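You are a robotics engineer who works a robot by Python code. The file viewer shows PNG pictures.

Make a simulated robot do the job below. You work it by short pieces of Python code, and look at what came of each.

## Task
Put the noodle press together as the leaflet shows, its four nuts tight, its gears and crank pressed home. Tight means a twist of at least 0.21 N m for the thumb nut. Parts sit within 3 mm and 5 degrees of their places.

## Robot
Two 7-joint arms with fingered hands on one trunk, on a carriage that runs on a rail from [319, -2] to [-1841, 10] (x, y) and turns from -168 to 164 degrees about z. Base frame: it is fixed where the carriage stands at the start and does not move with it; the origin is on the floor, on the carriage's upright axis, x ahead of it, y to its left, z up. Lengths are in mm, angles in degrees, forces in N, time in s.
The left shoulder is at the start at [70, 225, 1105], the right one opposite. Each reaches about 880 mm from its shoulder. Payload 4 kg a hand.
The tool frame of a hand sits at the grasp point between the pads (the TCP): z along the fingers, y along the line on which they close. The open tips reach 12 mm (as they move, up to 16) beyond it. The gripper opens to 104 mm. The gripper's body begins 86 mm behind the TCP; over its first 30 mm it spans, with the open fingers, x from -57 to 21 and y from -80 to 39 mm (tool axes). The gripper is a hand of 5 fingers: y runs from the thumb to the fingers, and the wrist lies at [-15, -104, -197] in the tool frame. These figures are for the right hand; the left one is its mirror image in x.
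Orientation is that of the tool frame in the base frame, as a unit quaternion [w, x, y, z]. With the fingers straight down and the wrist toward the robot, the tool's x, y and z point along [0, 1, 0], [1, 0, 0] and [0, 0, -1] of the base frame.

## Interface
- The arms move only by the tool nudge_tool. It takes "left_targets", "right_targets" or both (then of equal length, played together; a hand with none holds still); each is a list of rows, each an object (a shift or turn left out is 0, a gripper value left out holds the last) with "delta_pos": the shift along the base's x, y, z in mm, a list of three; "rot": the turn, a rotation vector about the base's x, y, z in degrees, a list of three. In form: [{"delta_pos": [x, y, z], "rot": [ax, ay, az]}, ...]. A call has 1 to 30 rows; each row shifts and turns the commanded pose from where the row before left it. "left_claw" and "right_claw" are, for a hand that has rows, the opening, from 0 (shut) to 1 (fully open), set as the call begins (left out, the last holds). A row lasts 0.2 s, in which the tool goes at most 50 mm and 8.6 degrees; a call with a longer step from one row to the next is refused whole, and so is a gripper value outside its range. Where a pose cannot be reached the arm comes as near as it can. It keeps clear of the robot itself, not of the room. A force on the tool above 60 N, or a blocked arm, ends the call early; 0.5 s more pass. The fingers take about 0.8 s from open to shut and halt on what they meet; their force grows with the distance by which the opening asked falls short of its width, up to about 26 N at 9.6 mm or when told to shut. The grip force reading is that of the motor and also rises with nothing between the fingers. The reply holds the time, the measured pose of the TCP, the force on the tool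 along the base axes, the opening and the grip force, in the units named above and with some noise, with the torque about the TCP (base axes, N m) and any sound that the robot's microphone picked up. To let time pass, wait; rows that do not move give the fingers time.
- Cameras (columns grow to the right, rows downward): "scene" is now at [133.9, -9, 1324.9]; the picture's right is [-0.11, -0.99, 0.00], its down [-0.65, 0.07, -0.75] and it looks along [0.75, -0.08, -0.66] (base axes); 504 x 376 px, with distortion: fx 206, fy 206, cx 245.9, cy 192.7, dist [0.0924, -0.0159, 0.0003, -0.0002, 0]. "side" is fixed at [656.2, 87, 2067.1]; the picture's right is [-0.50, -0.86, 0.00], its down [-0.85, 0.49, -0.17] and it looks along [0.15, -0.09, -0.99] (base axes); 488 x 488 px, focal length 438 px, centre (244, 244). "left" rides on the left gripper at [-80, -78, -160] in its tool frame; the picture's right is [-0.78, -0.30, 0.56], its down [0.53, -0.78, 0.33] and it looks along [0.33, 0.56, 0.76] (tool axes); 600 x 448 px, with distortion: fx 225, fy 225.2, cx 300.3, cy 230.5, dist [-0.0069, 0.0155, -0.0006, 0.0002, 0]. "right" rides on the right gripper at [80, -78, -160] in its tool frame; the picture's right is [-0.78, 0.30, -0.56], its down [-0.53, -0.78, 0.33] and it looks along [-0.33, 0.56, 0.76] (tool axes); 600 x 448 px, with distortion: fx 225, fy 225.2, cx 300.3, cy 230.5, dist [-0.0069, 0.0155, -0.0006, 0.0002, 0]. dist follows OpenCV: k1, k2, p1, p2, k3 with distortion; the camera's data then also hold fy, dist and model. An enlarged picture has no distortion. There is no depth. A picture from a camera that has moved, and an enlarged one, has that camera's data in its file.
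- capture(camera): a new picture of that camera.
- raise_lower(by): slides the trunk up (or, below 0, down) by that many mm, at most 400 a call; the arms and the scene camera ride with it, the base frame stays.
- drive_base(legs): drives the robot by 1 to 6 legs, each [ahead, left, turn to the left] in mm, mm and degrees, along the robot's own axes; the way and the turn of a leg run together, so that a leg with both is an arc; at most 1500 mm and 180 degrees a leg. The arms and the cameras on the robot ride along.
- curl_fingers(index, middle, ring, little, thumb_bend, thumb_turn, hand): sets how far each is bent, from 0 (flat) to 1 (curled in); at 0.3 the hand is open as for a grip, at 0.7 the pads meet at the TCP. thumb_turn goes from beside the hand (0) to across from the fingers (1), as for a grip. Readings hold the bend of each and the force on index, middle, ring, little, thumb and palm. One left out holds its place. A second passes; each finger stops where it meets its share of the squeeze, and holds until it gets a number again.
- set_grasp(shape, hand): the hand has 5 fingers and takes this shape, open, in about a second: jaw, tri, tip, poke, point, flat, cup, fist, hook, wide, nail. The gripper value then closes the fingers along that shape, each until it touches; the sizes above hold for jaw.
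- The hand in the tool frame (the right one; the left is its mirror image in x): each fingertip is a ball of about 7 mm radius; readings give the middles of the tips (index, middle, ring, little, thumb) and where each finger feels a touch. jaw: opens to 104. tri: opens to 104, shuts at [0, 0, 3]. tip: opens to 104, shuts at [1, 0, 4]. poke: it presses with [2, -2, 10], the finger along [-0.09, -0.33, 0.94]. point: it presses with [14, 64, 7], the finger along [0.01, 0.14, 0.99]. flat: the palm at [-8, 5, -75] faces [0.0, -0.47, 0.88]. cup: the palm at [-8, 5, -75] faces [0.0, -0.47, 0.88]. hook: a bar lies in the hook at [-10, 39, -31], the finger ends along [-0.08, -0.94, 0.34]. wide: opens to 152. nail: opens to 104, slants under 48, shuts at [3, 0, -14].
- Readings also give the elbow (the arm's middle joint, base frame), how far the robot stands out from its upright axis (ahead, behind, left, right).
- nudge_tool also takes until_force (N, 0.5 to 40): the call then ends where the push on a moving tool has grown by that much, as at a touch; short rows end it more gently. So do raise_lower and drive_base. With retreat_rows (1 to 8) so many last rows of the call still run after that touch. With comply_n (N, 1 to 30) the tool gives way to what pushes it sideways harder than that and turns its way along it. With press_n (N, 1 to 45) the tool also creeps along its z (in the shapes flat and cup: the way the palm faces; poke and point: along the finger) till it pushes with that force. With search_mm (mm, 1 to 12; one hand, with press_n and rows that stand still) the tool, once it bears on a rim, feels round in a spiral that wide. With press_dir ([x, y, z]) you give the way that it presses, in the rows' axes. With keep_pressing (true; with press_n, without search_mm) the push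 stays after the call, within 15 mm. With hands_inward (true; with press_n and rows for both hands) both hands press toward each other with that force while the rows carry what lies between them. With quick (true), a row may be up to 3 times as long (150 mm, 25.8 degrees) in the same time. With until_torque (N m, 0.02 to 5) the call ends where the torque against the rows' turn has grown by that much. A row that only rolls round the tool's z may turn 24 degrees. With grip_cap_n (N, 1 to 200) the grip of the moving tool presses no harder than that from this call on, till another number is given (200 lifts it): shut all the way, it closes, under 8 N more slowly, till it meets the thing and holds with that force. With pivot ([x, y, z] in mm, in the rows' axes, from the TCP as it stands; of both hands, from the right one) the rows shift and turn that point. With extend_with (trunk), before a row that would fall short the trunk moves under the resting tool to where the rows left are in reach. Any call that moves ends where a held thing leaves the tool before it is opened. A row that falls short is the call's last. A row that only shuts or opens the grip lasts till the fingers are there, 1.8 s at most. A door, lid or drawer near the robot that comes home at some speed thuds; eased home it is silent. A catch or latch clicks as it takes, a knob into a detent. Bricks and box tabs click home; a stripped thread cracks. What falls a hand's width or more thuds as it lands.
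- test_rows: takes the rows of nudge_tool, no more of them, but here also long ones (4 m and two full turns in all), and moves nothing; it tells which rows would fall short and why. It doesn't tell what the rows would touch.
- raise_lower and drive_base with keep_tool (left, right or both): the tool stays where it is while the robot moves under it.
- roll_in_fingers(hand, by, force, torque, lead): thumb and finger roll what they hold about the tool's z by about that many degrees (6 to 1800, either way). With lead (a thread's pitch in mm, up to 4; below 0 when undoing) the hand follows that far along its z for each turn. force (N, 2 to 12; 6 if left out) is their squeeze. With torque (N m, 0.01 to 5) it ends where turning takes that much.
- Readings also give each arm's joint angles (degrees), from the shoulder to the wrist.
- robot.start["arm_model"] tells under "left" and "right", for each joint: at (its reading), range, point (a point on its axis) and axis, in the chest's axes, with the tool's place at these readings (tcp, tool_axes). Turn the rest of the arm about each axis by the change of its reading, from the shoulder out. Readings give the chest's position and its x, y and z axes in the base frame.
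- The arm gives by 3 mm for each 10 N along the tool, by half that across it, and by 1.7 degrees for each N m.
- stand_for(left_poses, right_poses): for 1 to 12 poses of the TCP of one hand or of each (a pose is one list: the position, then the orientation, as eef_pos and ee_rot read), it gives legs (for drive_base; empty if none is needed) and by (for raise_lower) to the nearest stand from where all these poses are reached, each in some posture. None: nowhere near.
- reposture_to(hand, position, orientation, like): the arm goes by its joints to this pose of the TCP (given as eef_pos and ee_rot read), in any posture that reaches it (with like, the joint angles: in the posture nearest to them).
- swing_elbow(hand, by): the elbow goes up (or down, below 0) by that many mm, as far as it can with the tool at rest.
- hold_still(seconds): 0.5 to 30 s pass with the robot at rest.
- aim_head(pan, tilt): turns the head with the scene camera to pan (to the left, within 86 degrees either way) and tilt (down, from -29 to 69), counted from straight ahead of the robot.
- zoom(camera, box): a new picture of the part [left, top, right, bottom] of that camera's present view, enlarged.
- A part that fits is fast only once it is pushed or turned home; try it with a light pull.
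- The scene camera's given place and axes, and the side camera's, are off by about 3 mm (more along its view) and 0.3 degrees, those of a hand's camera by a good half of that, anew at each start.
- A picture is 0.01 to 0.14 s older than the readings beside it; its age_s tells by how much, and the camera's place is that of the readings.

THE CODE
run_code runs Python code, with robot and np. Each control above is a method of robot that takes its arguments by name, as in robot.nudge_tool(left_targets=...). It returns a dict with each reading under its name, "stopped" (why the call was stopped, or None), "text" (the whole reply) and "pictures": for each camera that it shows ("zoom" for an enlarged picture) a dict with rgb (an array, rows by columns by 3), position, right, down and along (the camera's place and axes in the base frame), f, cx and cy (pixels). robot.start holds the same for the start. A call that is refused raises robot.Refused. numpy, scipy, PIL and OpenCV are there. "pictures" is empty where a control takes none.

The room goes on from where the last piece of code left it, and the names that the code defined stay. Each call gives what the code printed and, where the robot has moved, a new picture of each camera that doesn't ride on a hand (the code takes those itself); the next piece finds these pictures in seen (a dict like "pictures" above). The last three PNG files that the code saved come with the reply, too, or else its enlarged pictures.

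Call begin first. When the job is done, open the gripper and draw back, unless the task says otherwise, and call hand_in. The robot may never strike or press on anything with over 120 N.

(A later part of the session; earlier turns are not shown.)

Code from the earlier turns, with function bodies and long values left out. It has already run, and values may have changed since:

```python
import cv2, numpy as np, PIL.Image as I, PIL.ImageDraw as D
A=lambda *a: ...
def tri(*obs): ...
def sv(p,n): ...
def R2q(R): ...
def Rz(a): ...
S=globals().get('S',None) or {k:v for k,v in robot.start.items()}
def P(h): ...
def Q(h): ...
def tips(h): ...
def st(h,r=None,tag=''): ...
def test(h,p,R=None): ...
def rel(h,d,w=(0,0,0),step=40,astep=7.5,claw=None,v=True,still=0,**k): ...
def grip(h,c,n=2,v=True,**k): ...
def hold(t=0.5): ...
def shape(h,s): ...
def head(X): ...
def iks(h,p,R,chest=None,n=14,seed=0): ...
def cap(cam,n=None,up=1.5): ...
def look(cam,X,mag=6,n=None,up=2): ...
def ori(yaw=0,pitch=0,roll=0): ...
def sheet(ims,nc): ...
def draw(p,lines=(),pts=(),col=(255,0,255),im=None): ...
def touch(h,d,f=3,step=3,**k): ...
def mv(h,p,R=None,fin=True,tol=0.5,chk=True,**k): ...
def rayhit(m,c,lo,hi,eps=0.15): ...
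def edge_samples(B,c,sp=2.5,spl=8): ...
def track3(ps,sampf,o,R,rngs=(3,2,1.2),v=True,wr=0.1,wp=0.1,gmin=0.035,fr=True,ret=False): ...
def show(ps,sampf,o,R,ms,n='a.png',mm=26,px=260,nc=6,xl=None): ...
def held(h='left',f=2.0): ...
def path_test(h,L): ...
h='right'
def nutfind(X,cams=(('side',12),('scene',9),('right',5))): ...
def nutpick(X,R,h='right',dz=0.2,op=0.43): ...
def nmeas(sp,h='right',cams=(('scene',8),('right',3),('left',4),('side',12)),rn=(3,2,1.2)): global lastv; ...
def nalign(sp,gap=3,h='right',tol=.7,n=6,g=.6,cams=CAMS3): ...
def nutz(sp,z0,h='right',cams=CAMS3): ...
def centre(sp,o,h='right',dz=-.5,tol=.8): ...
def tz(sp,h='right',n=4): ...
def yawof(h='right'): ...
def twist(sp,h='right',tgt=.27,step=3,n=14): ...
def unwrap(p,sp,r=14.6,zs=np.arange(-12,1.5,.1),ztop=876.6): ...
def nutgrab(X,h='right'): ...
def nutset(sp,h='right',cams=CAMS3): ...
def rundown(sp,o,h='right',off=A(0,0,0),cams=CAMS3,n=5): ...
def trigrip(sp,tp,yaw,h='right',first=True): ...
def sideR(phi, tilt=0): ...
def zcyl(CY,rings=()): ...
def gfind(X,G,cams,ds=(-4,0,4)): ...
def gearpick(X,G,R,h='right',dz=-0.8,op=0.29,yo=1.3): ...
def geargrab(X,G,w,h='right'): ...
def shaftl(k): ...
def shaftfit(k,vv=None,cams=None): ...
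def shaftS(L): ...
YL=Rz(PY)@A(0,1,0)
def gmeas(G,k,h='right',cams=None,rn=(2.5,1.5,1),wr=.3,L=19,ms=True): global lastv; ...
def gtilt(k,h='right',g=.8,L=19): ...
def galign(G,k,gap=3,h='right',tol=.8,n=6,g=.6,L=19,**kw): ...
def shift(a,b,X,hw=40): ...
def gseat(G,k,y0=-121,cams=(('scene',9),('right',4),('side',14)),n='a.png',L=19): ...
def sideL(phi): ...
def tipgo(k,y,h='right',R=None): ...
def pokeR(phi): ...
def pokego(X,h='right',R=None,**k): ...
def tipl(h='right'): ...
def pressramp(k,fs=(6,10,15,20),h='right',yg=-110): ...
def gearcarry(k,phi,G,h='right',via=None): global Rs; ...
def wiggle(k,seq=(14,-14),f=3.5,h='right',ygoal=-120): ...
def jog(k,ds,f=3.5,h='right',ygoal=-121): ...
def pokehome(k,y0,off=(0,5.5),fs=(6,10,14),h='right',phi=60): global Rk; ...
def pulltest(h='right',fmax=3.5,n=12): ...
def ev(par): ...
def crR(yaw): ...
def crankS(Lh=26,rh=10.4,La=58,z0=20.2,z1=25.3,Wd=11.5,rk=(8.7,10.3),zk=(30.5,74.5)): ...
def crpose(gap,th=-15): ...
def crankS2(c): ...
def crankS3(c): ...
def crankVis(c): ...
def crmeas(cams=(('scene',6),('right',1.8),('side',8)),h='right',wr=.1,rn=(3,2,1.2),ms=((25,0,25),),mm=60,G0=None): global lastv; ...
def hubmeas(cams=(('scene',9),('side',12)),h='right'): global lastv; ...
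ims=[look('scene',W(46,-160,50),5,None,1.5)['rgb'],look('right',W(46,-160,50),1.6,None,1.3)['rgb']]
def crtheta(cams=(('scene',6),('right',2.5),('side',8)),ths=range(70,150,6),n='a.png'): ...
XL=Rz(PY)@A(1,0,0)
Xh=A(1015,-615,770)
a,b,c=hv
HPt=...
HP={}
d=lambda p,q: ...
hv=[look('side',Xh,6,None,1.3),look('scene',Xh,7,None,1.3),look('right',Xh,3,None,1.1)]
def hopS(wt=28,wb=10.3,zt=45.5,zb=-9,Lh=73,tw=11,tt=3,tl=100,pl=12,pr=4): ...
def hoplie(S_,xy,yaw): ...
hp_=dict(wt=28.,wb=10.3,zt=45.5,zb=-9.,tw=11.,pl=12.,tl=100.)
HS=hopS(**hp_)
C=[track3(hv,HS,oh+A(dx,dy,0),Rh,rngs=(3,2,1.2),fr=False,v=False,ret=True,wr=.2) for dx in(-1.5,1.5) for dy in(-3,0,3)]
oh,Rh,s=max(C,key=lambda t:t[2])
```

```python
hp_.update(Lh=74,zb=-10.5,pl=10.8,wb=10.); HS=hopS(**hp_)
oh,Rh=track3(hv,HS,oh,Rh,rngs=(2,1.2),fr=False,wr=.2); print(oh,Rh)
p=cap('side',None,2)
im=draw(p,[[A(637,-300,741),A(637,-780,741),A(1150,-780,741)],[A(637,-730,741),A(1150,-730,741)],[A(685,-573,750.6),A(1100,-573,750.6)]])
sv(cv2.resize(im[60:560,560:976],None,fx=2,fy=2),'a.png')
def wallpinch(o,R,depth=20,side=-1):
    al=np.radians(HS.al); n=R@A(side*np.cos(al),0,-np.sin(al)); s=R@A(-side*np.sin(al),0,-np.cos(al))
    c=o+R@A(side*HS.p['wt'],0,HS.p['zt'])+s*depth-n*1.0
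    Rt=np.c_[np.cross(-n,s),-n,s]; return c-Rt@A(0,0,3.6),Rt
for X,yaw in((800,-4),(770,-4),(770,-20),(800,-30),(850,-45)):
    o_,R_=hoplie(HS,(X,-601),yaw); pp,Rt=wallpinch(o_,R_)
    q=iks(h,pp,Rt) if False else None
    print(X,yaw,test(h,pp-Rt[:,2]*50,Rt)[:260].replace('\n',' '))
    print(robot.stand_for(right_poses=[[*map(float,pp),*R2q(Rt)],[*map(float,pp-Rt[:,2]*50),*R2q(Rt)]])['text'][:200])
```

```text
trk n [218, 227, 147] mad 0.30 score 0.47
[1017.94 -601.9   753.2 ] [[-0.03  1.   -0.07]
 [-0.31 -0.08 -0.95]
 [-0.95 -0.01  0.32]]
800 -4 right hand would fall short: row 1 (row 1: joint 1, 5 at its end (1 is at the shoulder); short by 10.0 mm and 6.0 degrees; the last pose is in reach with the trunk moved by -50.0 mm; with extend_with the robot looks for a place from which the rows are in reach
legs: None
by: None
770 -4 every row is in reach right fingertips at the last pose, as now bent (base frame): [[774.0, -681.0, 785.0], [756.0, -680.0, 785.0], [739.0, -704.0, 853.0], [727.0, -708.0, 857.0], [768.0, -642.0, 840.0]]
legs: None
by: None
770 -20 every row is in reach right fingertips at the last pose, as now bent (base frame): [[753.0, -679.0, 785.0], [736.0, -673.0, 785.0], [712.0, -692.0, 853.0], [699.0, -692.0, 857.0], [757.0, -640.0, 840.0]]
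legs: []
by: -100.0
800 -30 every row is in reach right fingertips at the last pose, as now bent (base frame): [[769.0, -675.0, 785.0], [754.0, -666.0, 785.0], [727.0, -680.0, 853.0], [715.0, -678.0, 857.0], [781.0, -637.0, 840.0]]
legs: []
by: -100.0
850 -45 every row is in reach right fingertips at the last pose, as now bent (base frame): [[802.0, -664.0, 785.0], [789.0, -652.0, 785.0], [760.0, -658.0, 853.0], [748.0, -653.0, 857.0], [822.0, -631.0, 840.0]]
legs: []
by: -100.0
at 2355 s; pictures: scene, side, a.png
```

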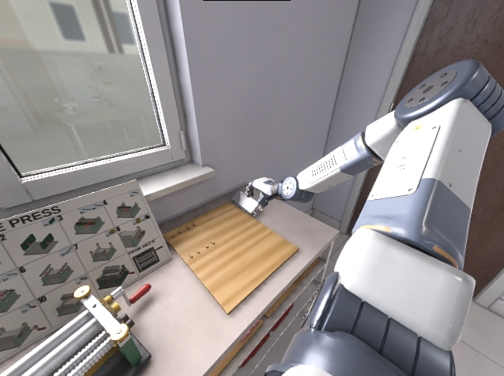

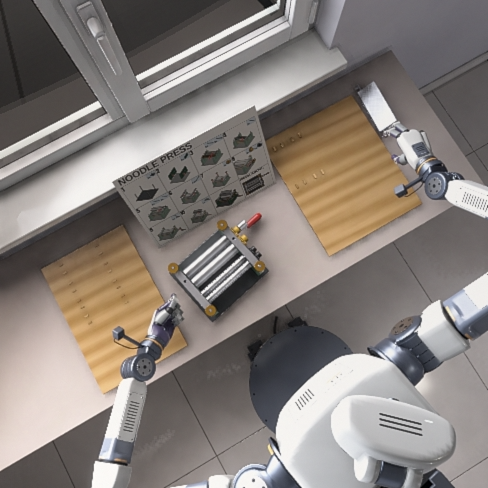

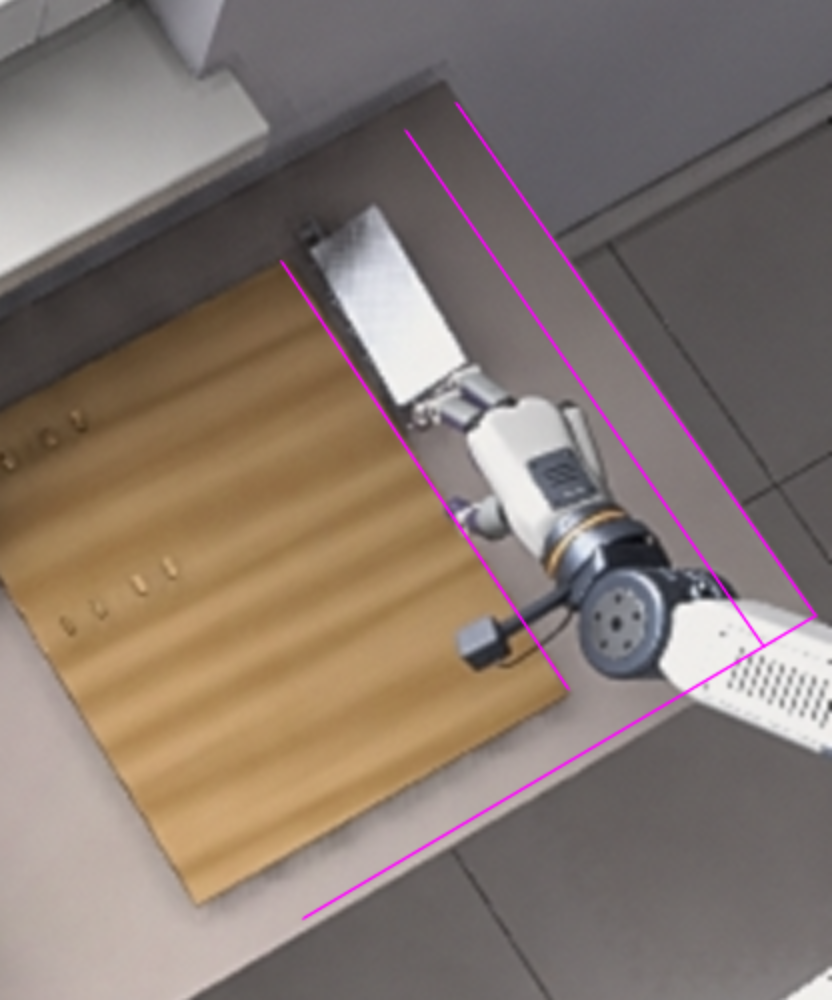

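```python
mv(h,A(850,-400,900),ori(90,0),fin=False); head(P(h))
shape(h,'wide'); hold(.6); print(A(S['right_fingertips']),S['right_bend'],S['right_finger_gap'])
v=look('scene',P(h)+A(0,0,40),3.5,None,2)
T=lambda x,y,z: P(h)+Q(h)@A(x,y,z)
im=draw(v,[[T(0,-74,10),T(0,-74,-60),T(0,74,-60),T(0,74,10)]]+[[T(0,-74,z),T(0,74,z)] for z in(-15,-30,-45)])
sv(im,'a.png')
grip(h,0.93,n=4); print(A(S['right_fingertips']),S['right_finger_gap'])
grip(h,1.0,n=4)
```

```text
go err 3.4/0.9 r p [ 849.6 -400.5  903.3] rot [-0.18 -0.72 90.57] F [ 0.  -0.5  0.7] T [-0.02, -0.01, 0.01] gap 51.8 ff [0.0, 0.0, 0.0, 0.0, 0.1, 0.0]  
wide r p [ 849.8 -400.4  903.2] rot [-0.18 -0.72 90.34] F [0.3 0.9 0.7] T [0.0, -0.01, 0.01] gap 149.9 ff [0.0, 0.0, 0.0, 0.0, 0.1, 0.0]  
[[  6.4  82.4 -15.1]
 [-11.8  82.9 -14.4]
 [-27.   83.9 -17.1]
 [-45.3  77.4 -37.4]
 [ -0.4 -83.4 -15.1]] [0.14, 0.16, 0.13, 0.0, 0.0, 1.0] 152.1
grip r p [ 849.9 -400.4  903.2] rot [-0.18 -0.72 90.34] F ('mean', [0.07, 0.33, 0.0]) T [0.0, -0.01, 0.0] gap 141.3 ff [0.0, 0.0, 0.1, 0.0, 0.0, 0.0]  
[[  6.1  77.1 -10.3]
 [-11.1  78.3  -8.7]
 [-27.8  78.7 -12. ]
 [-44.1  71.2 -31.2]
 [  0.5 -78.8  -9.3]] 141.3
grip r p [ 849.9 -400.4  903.2] rot [-0.18 -0.72 90.34] F ('mean', [0.04, -0.36, 0.1]) T [-0.02, -0.02, 0.01] gap 151.9 ff [0.1, 0.0, 0.0, 0.0, 0.1, 0.1]
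at 2364 s; pictures: scene, side, a.png
```

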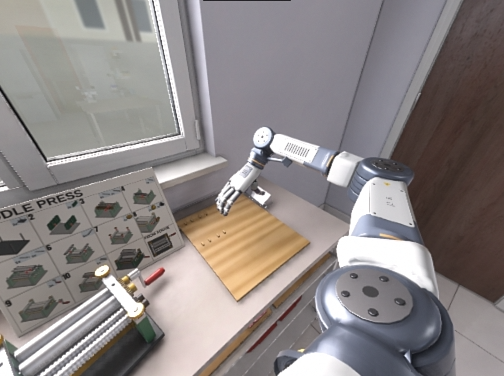

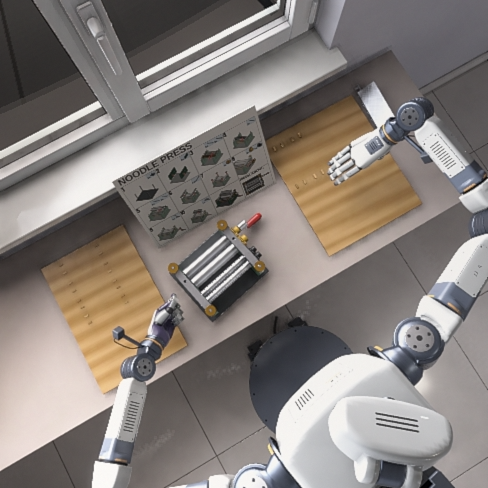

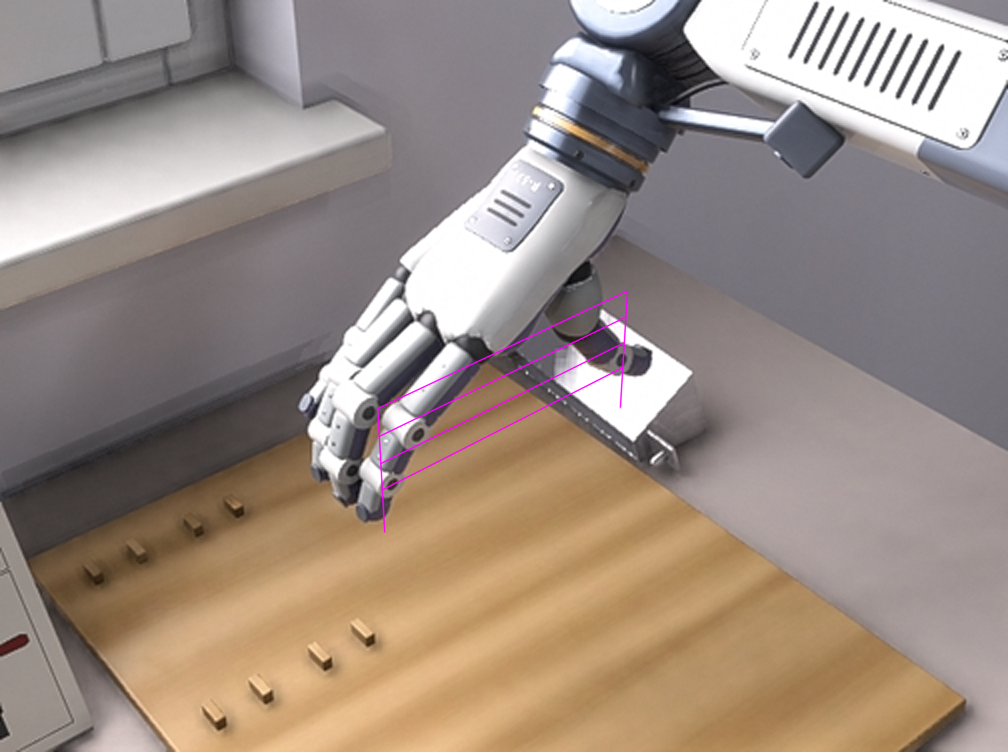

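```python
rel('left',YL*60+A(0,0,60),step=25,v=False)
mv('left',A(640,430,1000),ori(-40,10),fin=False); shape('left','tri'); grip('left',.4,n=3)
def wallpinch(o,R,depth=20,side=-1,yo=0):
    al=np.radians(HS.al); n=R@A(side*np.cos(al),0,-np.sin(al)); s=R@A(-side*np.sin(al),0,-np.cos(al))
    c=o+R@A(side*HS.p['wt'],yo,HS.p['zt'])+s*depth-n*1.0
    Rt=np.c_[np.cross(n,s),n,s]; return c-Rt@A(0,0,3.6),Rt
for xy,yaw in(((935,-672),-80),((950,-668),-68),((900,-672),-85)):
    o_,R_=hoplie(HS,xy,yaw); pp,Rt=wallpinch(o_,R_)
    print(xy,yaw,pp,robot.stand_for(right_poses=[[*map(float,pp),*R2q(Rt)],[*map(float,pp-Rt[:,2]*50),*R2q(Rt)]])['text'][:200].replace('\n',' '))
    path_test(h,[(pp+A(-40,0,90),Rt),(pp-Rt[:,2]*40,Rt),(pp,Rt)])
Rk=ori(-35,20); tipo=A(1.9,-.2,3.4)
path_test(h,[(A(*x)-Rk@tipo,Rk) for x in((950,-520,870),(1075,-595,830),(1075,-595,779),(1060,-660,779),(1015,-705,779),(950,-728,779))])
```

```text
go err 2.6/0.3 l p [640.3 428.7 997.8] rot [ -3.64  -9.61 -40.16] F [ 0.6  0.2 -0.2] T [0.01, -0.01, -0.01] gap 0.0 ff [0.0, 0.1, 0.1, 0.0, 0.1, 0.0]  
tri l p [640.8 429.1 998.2] rot [ -3.64  -9.61 -40.01] F [ 0.4  0.9 -0.1] T [0.0, -0.03, -0.01] gap 97.0 ff [0.0, 0.1, 0.0, 0.1, 0.0, 0.0]  
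grip l p [640.8 429.2 998.2] rot [ -3.64  -9.61 -40.01] F ('mean', [0.01, -0.05, -0.01]) T [0.01, 0.02, 0.0] gap 39.1 ff [0.1, 0.1, 0.0, 0.0, 0.0, 0.1]  
(935, -672) -80 [ 913.33 -675.82  783.95] legs: [] by: -300.0
every row is in reach
(950, -668) -68 [ 929.6  -676.24  783.95] legs: None by: None
right hand would fall short: row 2, 3 (row 2: the arm is stretched; short by 58.0 mm and 0.0 degrees; the last pose is in reach with the trunk moved by -150.0 mm; with extend_with the robot looks for a place from which the rows are in reach)
(900, -672) -85 [ 878.08 -673.92  783.95] legs: [] by: -300.0
every row is in reach
every row is in reach
at 2372 s; pictures: scene, side
```

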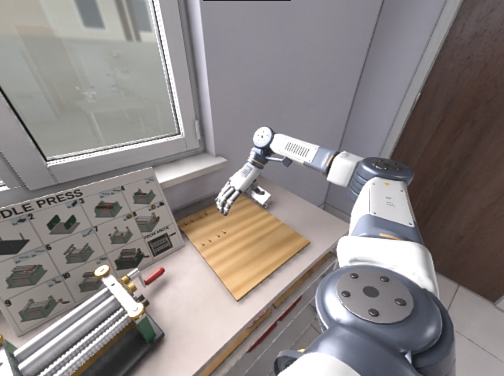

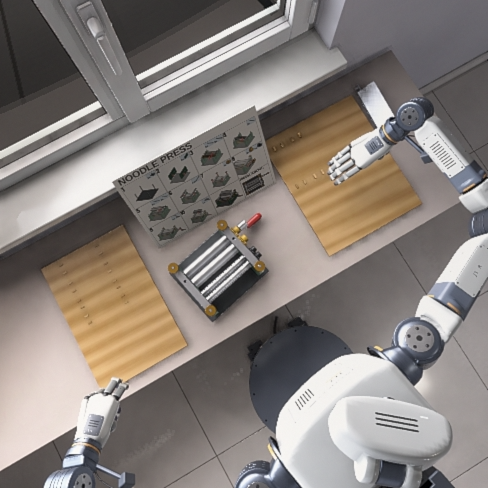

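```python
def hopfit(o,R,cams=(('side',6),('scene',7)),lie=True,n='a.png',grid=(0,),h='right'):
    vv=[look(c,o+R@A(0,0,15),m,None,1.2) for c,m in cams]
    C=[]
    for dx in grid:
        for dy in grid:
            for da in((-4,0,4) if len(grid)>1 else (0,)):
                C.append(track3(vv,HS,o+A(dx,dy,0),Rz(da)@R,rngs=(4,2.5,1.3),fr=False,v=False,ret=True,wr=.2))
    o,R,s=max(C,key=lambda t:t[2]); print('hopper score %.2f'%s,o,'yaw %.1f'%np.degrees(np.arctan2(R[1,1],R[0,1])),'up',R[:,2])
    show(vv,HS,o,R,((0,0,15),),n,px=640,nc=3,mm=125); return o,R
shape(h,'poke'); hold(.4)
al=np.radians(HS.al); n_=Rh@A(-np.cos(al),0,-np.sin(al)); s_=Rh@A(np.sin(al),0,-np.cos(al))
cpt=oh+Rh@A(-HS.p['wb'],56,HS.p['zb'])-s_*20+n_*7; print(cpt)
pokego(A(950,-520,870),fin=False)
pokego(cpt+A(0,14,45),fin=False)
pokego(cpt+A(0,14,0),step=10,tol=1); hold(.5); print(tips(h)[0])
r=touch(h,A(-12,-52,0),f=5,step=2.5); hold(.5); print(tips(h)[0],S['right_touch'][0])
ims=[look('side',A(1000,-650,760),4,None,1.5)['rgb'],look('scene',A(1000,-650,760),5,None,1.5)['rgb']]
sv(sheet(ims,2),'a.png')
```

```text
poke r p [ 850.3 -401.   902.6] rot [-0.18 -0.72 90.34] F [-0.1 -1.  -0.4] T [-0.02, -0.02, 0.0] gap 0.1 ff [0.0, 0.0, 0.0, 0.0, 0.1, 0.1]  
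Traceback (most recent call last):
  File "code220", line 10, in <module>
    shape(h,'poke'); hold(.4)
                     ~~~~^^^^
Refused: 0.4 is not a number from 0.5 to 30
at 2374 s; pictures: scene, side
```

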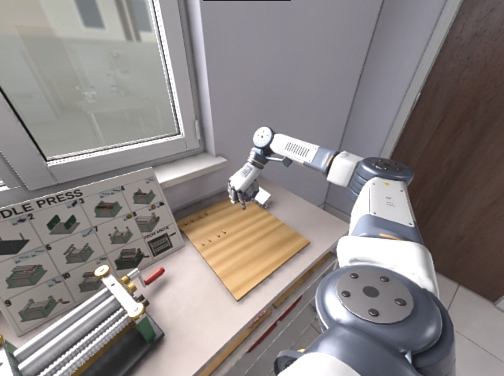

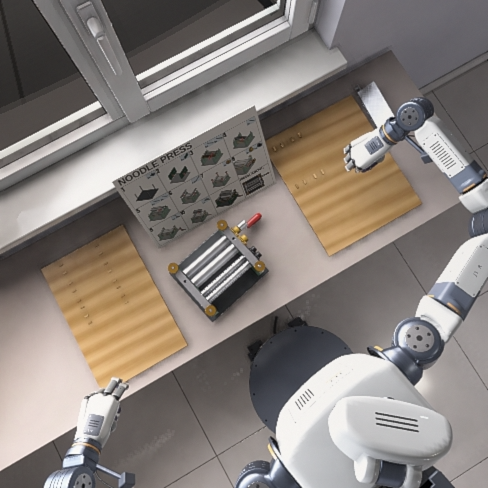

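```python
import inspect
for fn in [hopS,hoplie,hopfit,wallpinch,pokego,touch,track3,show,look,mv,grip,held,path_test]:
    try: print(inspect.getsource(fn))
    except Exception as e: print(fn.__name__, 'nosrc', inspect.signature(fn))
print(hp_); print(oh,Rh)
print(P('right'),Q('right'))
```

```text
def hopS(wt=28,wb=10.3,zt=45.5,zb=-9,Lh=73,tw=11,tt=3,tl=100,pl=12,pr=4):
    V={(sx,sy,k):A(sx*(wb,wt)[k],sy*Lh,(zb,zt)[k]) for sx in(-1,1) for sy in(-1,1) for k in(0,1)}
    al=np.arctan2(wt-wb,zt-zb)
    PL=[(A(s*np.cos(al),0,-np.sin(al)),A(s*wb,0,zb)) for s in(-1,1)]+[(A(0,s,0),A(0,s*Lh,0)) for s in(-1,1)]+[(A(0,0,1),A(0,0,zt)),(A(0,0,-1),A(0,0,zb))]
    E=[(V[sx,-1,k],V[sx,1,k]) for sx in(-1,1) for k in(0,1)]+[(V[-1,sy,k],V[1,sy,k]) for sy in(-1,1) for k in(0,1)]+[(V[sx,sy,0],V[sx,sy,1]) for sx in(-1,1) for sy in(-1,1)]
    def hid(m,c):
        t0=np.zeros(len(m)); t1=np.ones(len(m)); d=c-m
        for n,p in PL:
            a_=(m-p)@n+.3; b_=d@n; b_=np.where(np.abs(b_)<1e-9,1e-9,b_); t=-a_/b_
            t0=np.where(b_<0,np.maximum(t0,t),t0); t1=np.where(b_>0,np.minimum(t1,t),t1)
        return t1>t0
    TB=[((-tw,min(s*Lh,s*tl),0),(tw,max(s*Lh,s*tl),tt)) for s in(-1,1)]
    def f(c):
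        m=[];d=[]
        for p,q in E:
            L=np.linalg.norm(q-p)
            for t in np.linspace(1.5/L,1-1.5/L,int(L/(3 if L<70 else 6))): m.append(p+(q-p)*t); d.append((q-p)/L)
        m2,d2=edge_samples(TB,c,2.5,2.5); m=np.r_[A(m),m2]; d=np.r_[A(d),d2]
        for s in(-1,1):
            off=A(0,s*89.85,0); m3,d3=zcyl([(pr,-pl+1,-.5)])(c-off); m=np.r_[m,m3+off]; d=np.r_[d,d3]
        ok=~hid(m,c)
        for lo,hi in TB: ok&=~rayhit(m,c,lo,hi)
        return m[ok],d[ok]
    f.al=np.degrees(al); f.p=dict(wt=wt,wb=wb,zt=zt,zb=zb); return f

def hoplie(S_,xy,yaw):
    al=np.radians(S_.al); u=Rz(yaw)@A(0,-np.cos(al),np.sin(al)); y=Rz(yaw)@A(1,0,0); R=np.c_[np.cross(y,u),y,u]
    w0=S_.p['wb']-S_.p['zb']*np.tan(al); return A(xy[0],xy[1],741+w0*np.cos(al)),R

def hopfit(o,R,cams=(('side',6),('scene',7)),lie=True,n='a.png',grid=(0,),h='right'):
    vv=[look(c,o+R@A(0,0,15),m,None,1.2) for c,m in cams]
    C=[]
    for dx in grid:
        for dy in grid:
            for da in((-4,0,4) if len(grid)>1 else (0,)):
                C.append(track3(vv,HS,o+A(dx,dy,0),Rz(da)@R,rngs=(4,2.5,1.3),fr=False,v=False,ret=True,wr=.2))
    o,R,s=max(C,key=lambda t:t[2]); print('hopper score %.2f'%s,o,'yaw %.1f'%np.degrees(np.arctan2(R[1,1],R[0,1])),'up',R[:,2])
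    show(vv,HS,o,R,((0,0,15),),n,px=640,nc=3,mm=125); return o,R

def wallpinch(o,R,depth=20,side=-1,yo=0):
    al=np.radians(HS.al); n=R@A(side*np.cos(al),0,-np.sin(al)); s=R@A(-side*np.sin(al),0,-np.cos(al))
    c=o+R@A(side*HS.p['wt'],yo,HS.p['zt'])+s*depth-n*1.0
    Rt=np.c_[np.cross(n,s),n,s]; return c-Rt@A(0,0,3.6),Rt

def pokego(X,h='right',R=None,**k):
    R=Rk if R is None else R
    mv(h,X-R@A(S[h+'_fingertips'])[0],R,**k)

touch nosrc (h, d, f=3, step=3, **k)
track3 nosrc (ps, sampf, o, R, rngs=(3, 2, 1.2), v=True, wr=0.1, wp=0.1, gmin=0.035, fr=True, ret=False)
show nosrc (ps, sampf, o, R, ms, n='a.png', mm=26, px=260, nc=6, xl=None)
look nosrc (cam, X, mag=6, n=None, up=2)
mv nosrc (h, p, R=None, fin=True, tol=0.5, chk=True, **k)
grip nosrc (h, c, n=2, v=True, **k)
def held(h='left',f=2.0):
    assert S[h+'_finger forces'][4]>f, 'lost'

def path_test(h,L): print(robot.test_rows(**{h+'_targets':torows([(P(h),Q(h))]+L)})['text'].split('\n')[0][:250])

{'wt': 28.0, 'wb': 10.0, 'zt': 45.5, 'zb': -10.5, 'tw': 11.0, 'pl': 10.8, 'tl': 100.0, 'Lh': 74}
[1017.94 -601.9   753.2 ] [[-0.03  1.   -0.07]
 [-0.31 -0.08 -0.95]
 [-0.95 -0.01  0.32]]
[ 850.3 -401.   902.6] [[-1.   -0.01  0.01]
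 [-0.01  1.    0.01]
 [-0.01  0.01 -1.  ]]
at 2374 s; pictures: none, as the robot has not moved
```

```python
hold(.5)
print(S['right_fingertips'])
head(oh)
oh,Rh=hopfit(oh,Rh,grid=(-4,0,4))
```

```text
[[1.2, 0.5, 2.5], [-7.9, -3.2, -46.7], [-24.7, -7.1, -55.6], [-37.6, -9.0, -62.8], [6.7, -2.5, -41.4]]
hopper score 0.64 [1017.83 -600.92  754.2 ] yaw -4.6 up [-0.07 -0.95  0.3 ]
at 2375 s; pictures: scene, side, a.png
```

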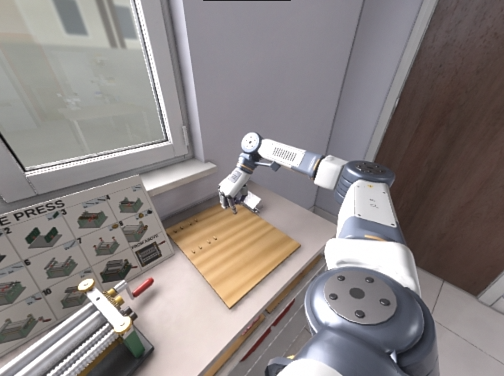

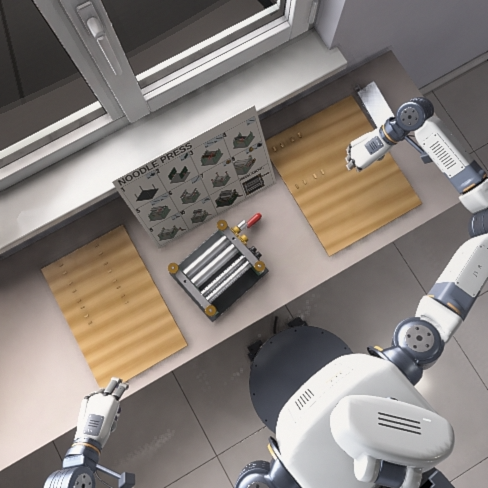

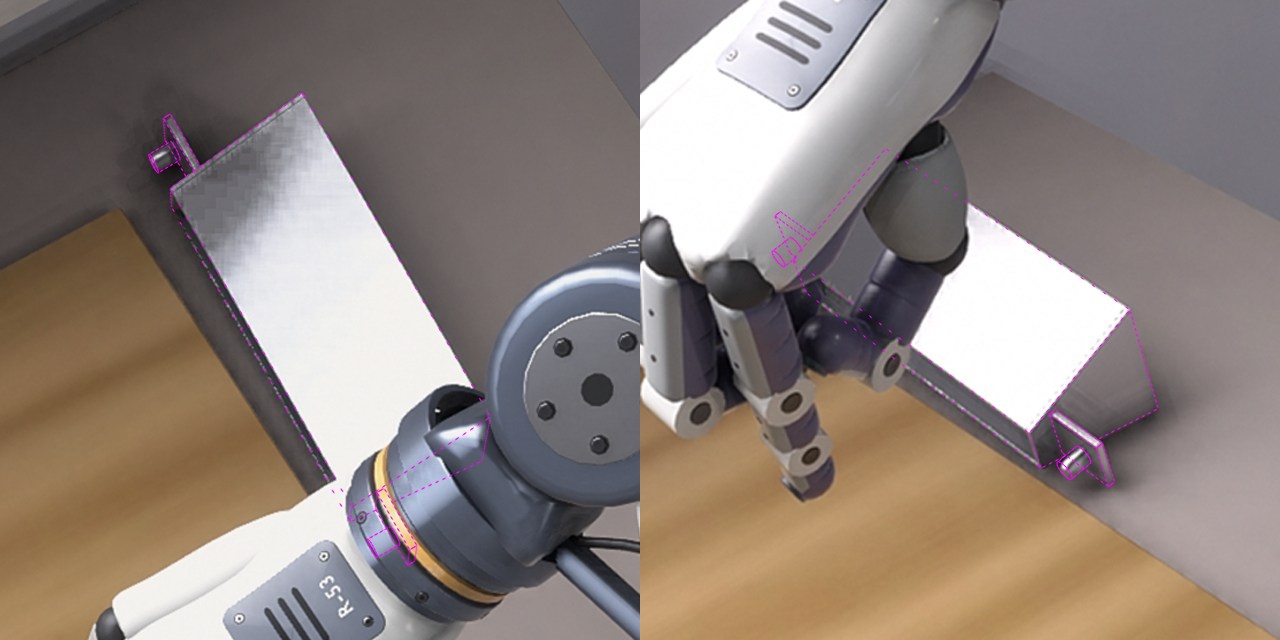

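```python
h='right'
Rk=ori(-35,20)
al_=np.radians(HS.al)
n_=Rh@A(-np.cos(al_),0,-np.sin(al_)); s_=Rh@A(np.sin(al_),0,-np.cos(al_))
cpt=oh+Rh@A(-10,56,-10.5)-s_*16+n_*7
print(cpt,n_,s_)
st0=cpt+A(0,14,0)
tp=A(S[h+'_fingertips'])[0]
path_test(h,[(A(950,-520,870),Rk),(st0+A(-15,0,50)-Rk@tp,Rk),(st0-Rk@tp,Rk),(A(1060,-660,cpt[2])-Rk@tp,Rk),(A(1015,-705,cpt[2])-Rk@tp,Rk),(A(950,-728,cpt[2])-Rk@tp,Rk)])
mv(h,A(950,-520,870),Rk,fin=False)
pokego(st0+A(-10,0,35),fin=False)
st(h)
look('right',cpt,2,'a.png',1.3)
oh2,Rh2=hopfit(oh,Rh,n='b.png')
```

```text
[1074.11 -601.37  775.17] [0.05 0.58 0.81] [ 0.06  0.81 -0.58]
every row is in reach
go err 2.0/0.7 r p [ 951.9 -519.5  870.5] rot [ -5.54 -19.76 -34.73] F [-0.3  0.7  0.3] T [-0.01, -0.01, 0.01] gap 0.1 ff [0.0, 0.1, 0.0, 0.0, 0.0, 0.0]  
go err 1.4/0.7 r p [1061.7 -587.5  811.1] rot [ -6.45 -18.85 -34.39] F [ 0.8  0.6 -0.1] T [-0.01, 0.0, 0.01] gap 0.1 ff [0.0, 0.0, 0.0, 0.1, 0.1, 0.1]  
 r p [1061.7 -587.5  811.1] rot [ -6.45 -18.85 -34.39] F [ 0.8  0.6 -0.1] T [-0.01, 0.0, 0.01] gap 0.1 ff [0.0, 0.0, 0.0, 0.1, 0.1, 0.1]  
hopper score 0.54 [1017.87 -601.43  753.55] yaw -4.8 up [-0.08 -0.95  0.3 ]
at 2380 s; pictures: scene, side, a.png, b.png
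```

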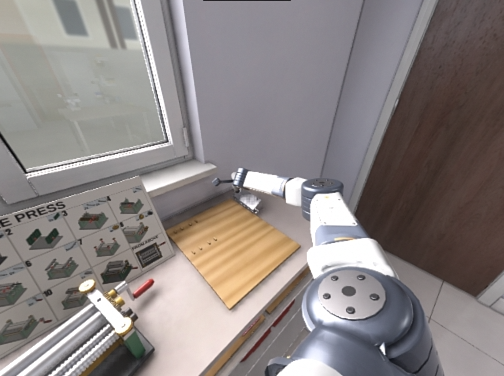

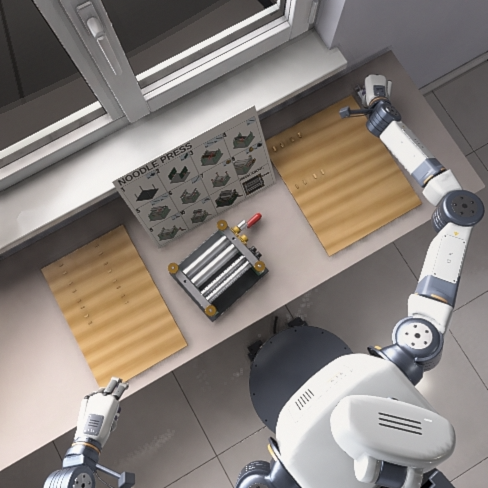

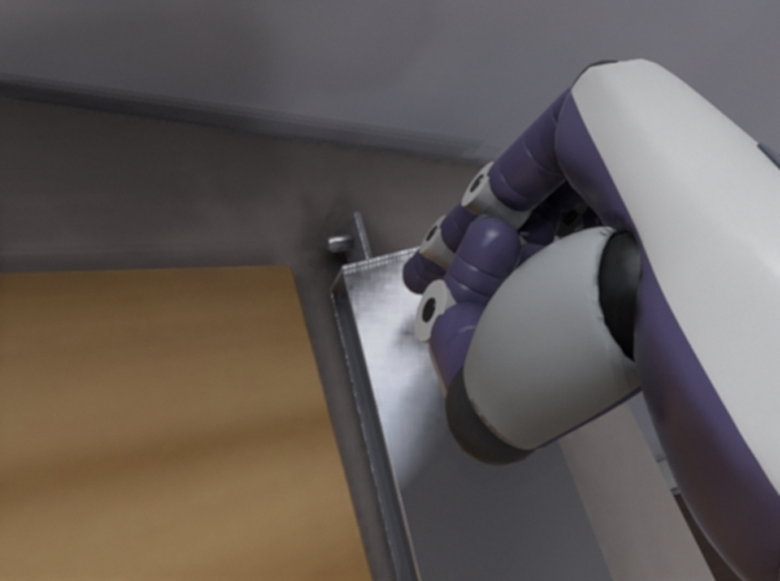

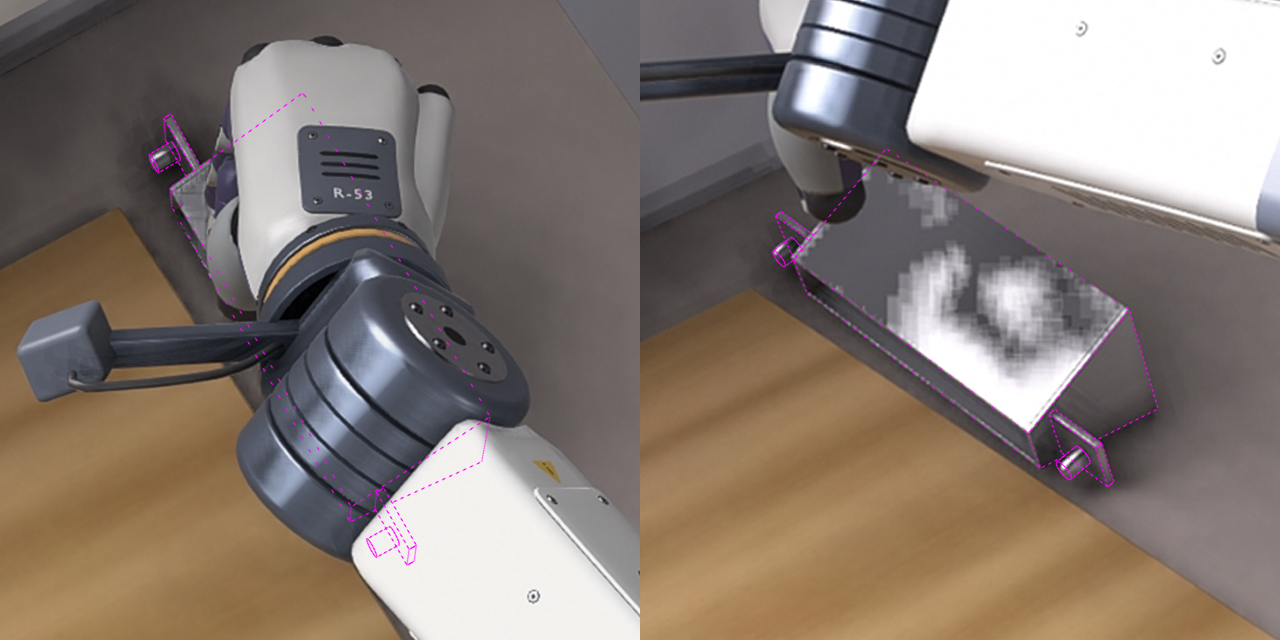

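```python
pokego(st0+A(0,0,10),fin=False)
def tipw(h='right'): return P(h)+Q(h)@A(S[h+'_fingertips'])[0]
d=st0-tipw(); print(d)
r=touch(h,d,f=2.5,step=3); st(h,r)
r=touch(h,A(-3,-45,0),f=5,step=3); st(h,r); print(tipw())
look('right',cpt,2,'a.png',1.3)
look('scene',oh,6,'b.png',1.3)
```

```text
go err 0.2/0.4 r p [1072.2 -587.4  787.3] rot [ -6.21 -19.62 -34.93] F [-0.6 -0.5  0.6] T [0.05, -0.01, 0.0] gap 0.1 ff [0.1, 0.0, 0.0, 0.0, 0.0, 0.0]  
[ 0.13 -0.17 -9.96]
touch r p [1073.1 -588.5  776.8] rot [ -6.21 -19.62 -34.93] F [ 0.  -0.2 -0.2] T [0.02, -0.02, 0.0] gap 0.1 ff [0.1, 0.1, 0.1, 0.1, 0.0, 0.0]  
 r p [1073.1 -588.5  776.8] rot [ -6.21 -19.62 -34.93] F [ 0.  -0.2 -0.2] T [0.02, -0.02, 0.0] gap 0.1 ff [0.1, 0.1, 0.1, 0.1, 0.0, 0.0]  
touch r p [1067.7 -633.9  778.1] rot [ -6.29 -19.54 -34.94] F [-0.8  0.1 -0.5] T [-0.02, -0.01, 0.02] gap 0.1 ff [0.3, 0.0, 0.1, 0.0, 0.1, 0.1]  
 r p [1067.7 -633.9  778.1] rot [ -6.29 -19.54 -34.94] F [-0.8  0.1 -0.5] T [-0.02, -0.01, 0.02] gap 0.1 ff [0.3, 0.0, 0.1, 0.0, 0.1, 0.1]  
[1070.35 -632.48  775.61]
at 2386 s; pictures: scene, side, a.png, b.png
```

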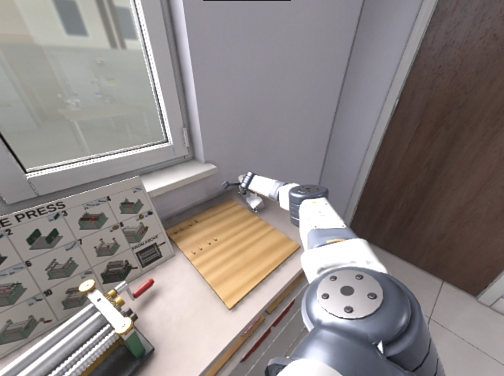

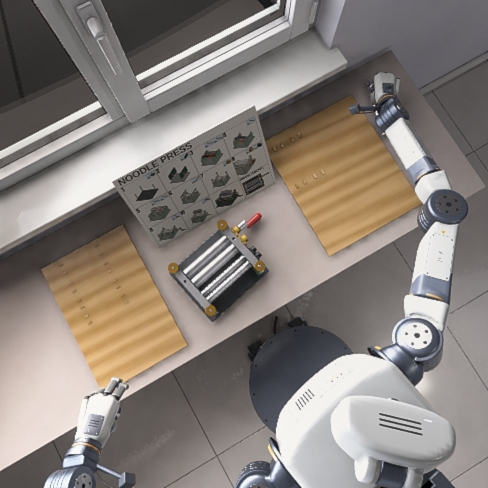

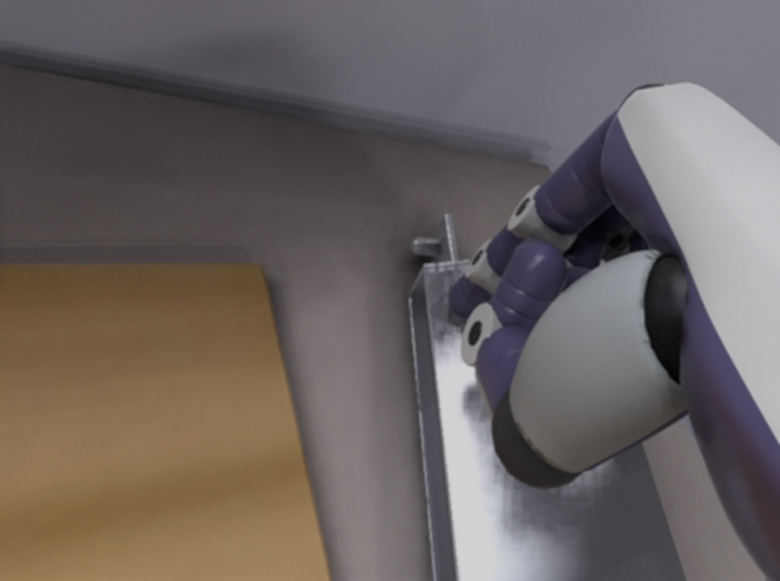

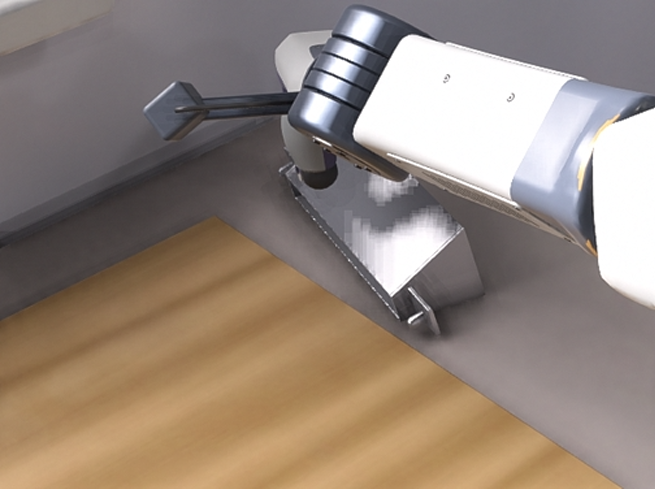

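```python
def hopsearch(xy,yaw,dys=(-6,0,6),grid=(-5,0,5),cams=(('side',6),('scene',6),('right',2)),n='a.png'):
    o,R=hoplie(HS,xy,yaw)
    vv=[look(c,o+R@A(0,0,15),m,None,1.2) for c,m in cams]
    C=[]
    for dx in grid:
        for dy in grid:
            for da in dys:
                o,R=hoplie(HS,(xy[0]+dx,xy[1]+dy),yaw+da)
                C.append(track3(vv,HS,o,R,rngs=(5,3,1.5),fr=False,v=False,ret=True,wr=.2))
    o,R,s=max(C,key=lambda t:t[2]); yw=np.degrees(np.arctan2(R[1,1],R[0,1]))
    print('hopper score %.2f'%s,o,'yaw %.1f'%yw,'up',R[:,2])
    show(vv,HS,o,R,((0,0,15),),n,px=600,nc=3,mm=125); return o,R,yw
oh,Rh,yw=hopsearch((1016,-615),-20)
print(Rh.T@(tipw()-oh))
```

```text
hopper score 0.30 [1015.9  -622.11  754.15] yaw -18.2 up [-0.29 -0.88  0.37]
[-23.03  54.78   1.45]
at 2386 s; pictures: a.png
```

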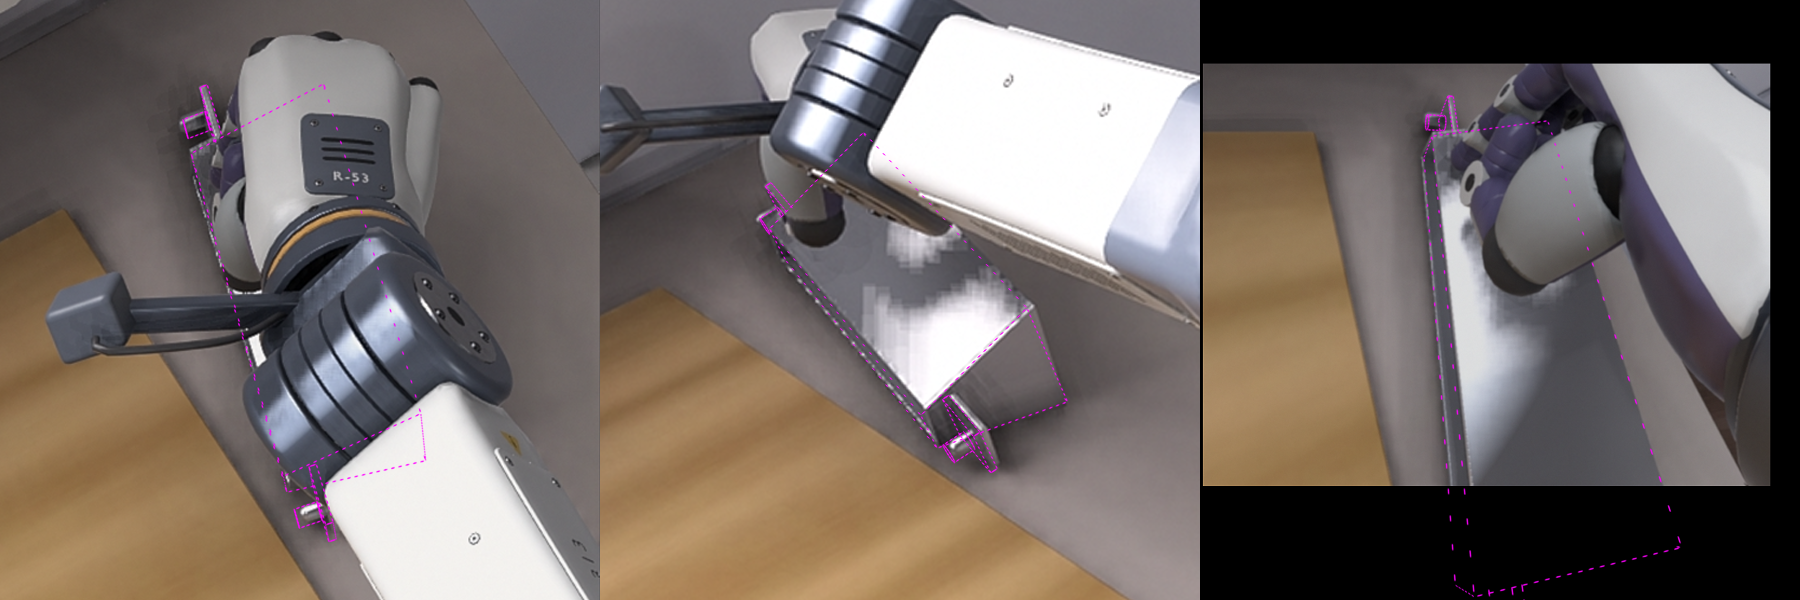

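```python
zt_=775.3
for X in [(1055,-665),(1025,-695)]:
    r=touch(h,A(X[0],X[1],zt_)-tipw(),f=4,step=3)
print(tipw())
oh,Rh,yw=hopsearch((998,-652),-43,dys=(-8,0,8),grid=(-8,0,8))
print(Rh.T@(tipw()-oh))
```

```text
touch r p [1054.  -664.9  778.6] rot [ -6.21 -19.61 -35.09] F [-0.8  0.1  0.1] T [-0.01, -0.02, -0.02] gap 0.1 ff [0.4, 0.1, 0.0, 0.0, 0.0, 0.0]  
touch r p [1019.3 -696.7  777. ] rot [ -6.29 -19.69 -34.83] F [0.4 0.9 2. ] T [0.02, -0.03, -0.02] gap 0.1 ff [1.9, 0.1, 0.0, 0.0, 0.0, 0.0]  
[1021.77 -696.    774.08]
hopper score 0.18 [ 993.98 -667.35  755.16] yaw -39.9 up [-0.62 -0.74  0.26]
[-17.28  39.66   8.89]
at 2393 s; pictures: scene, side, a.png
```

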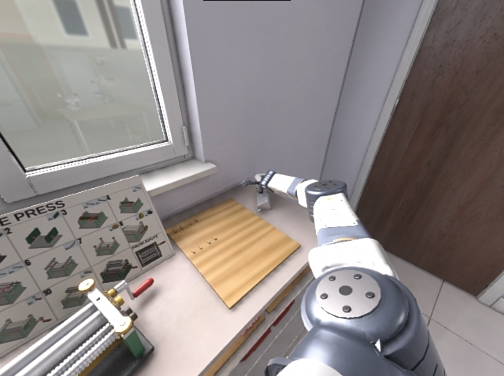

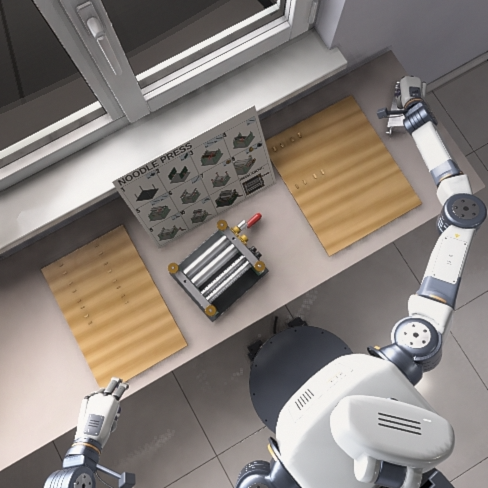

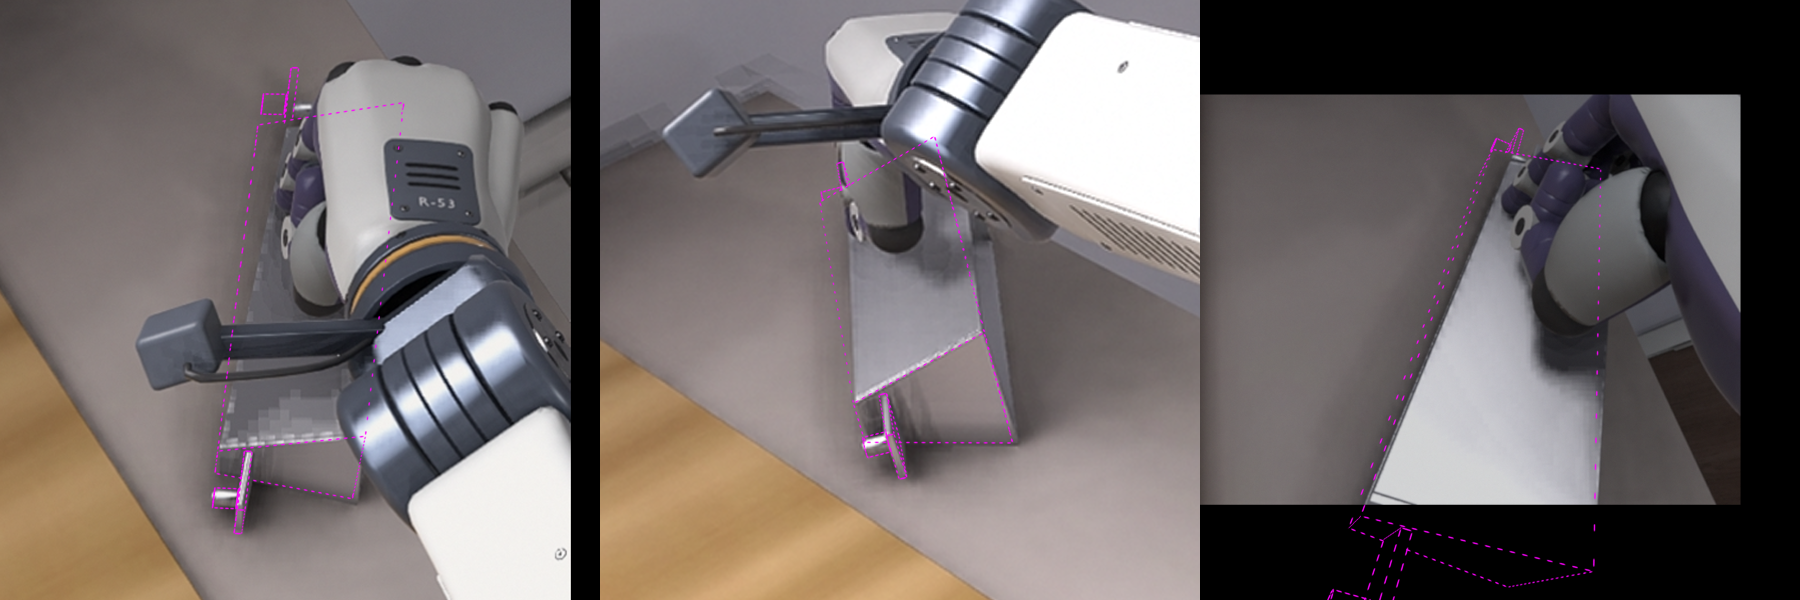

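```python
near=oh+Rh@A(0,-80,0)
c=near[:2]+80*A(np.cos(np.radians(-46)),np.sin(np.radians(-46)))
oh,Rh,yw=hopsearch(c,-46,dys=(-2,0,2),grid=(-3,0,3))
print(Rh.T@(tipw()-oh))
```

```text
hopper score 0.40 [ 990.12 -673.42  754.59] yaw -44.3 up [-0.66 -0.68  0.31]
[-20.34  38.44   0.35]
at 2393 s; pictures: a.png
```

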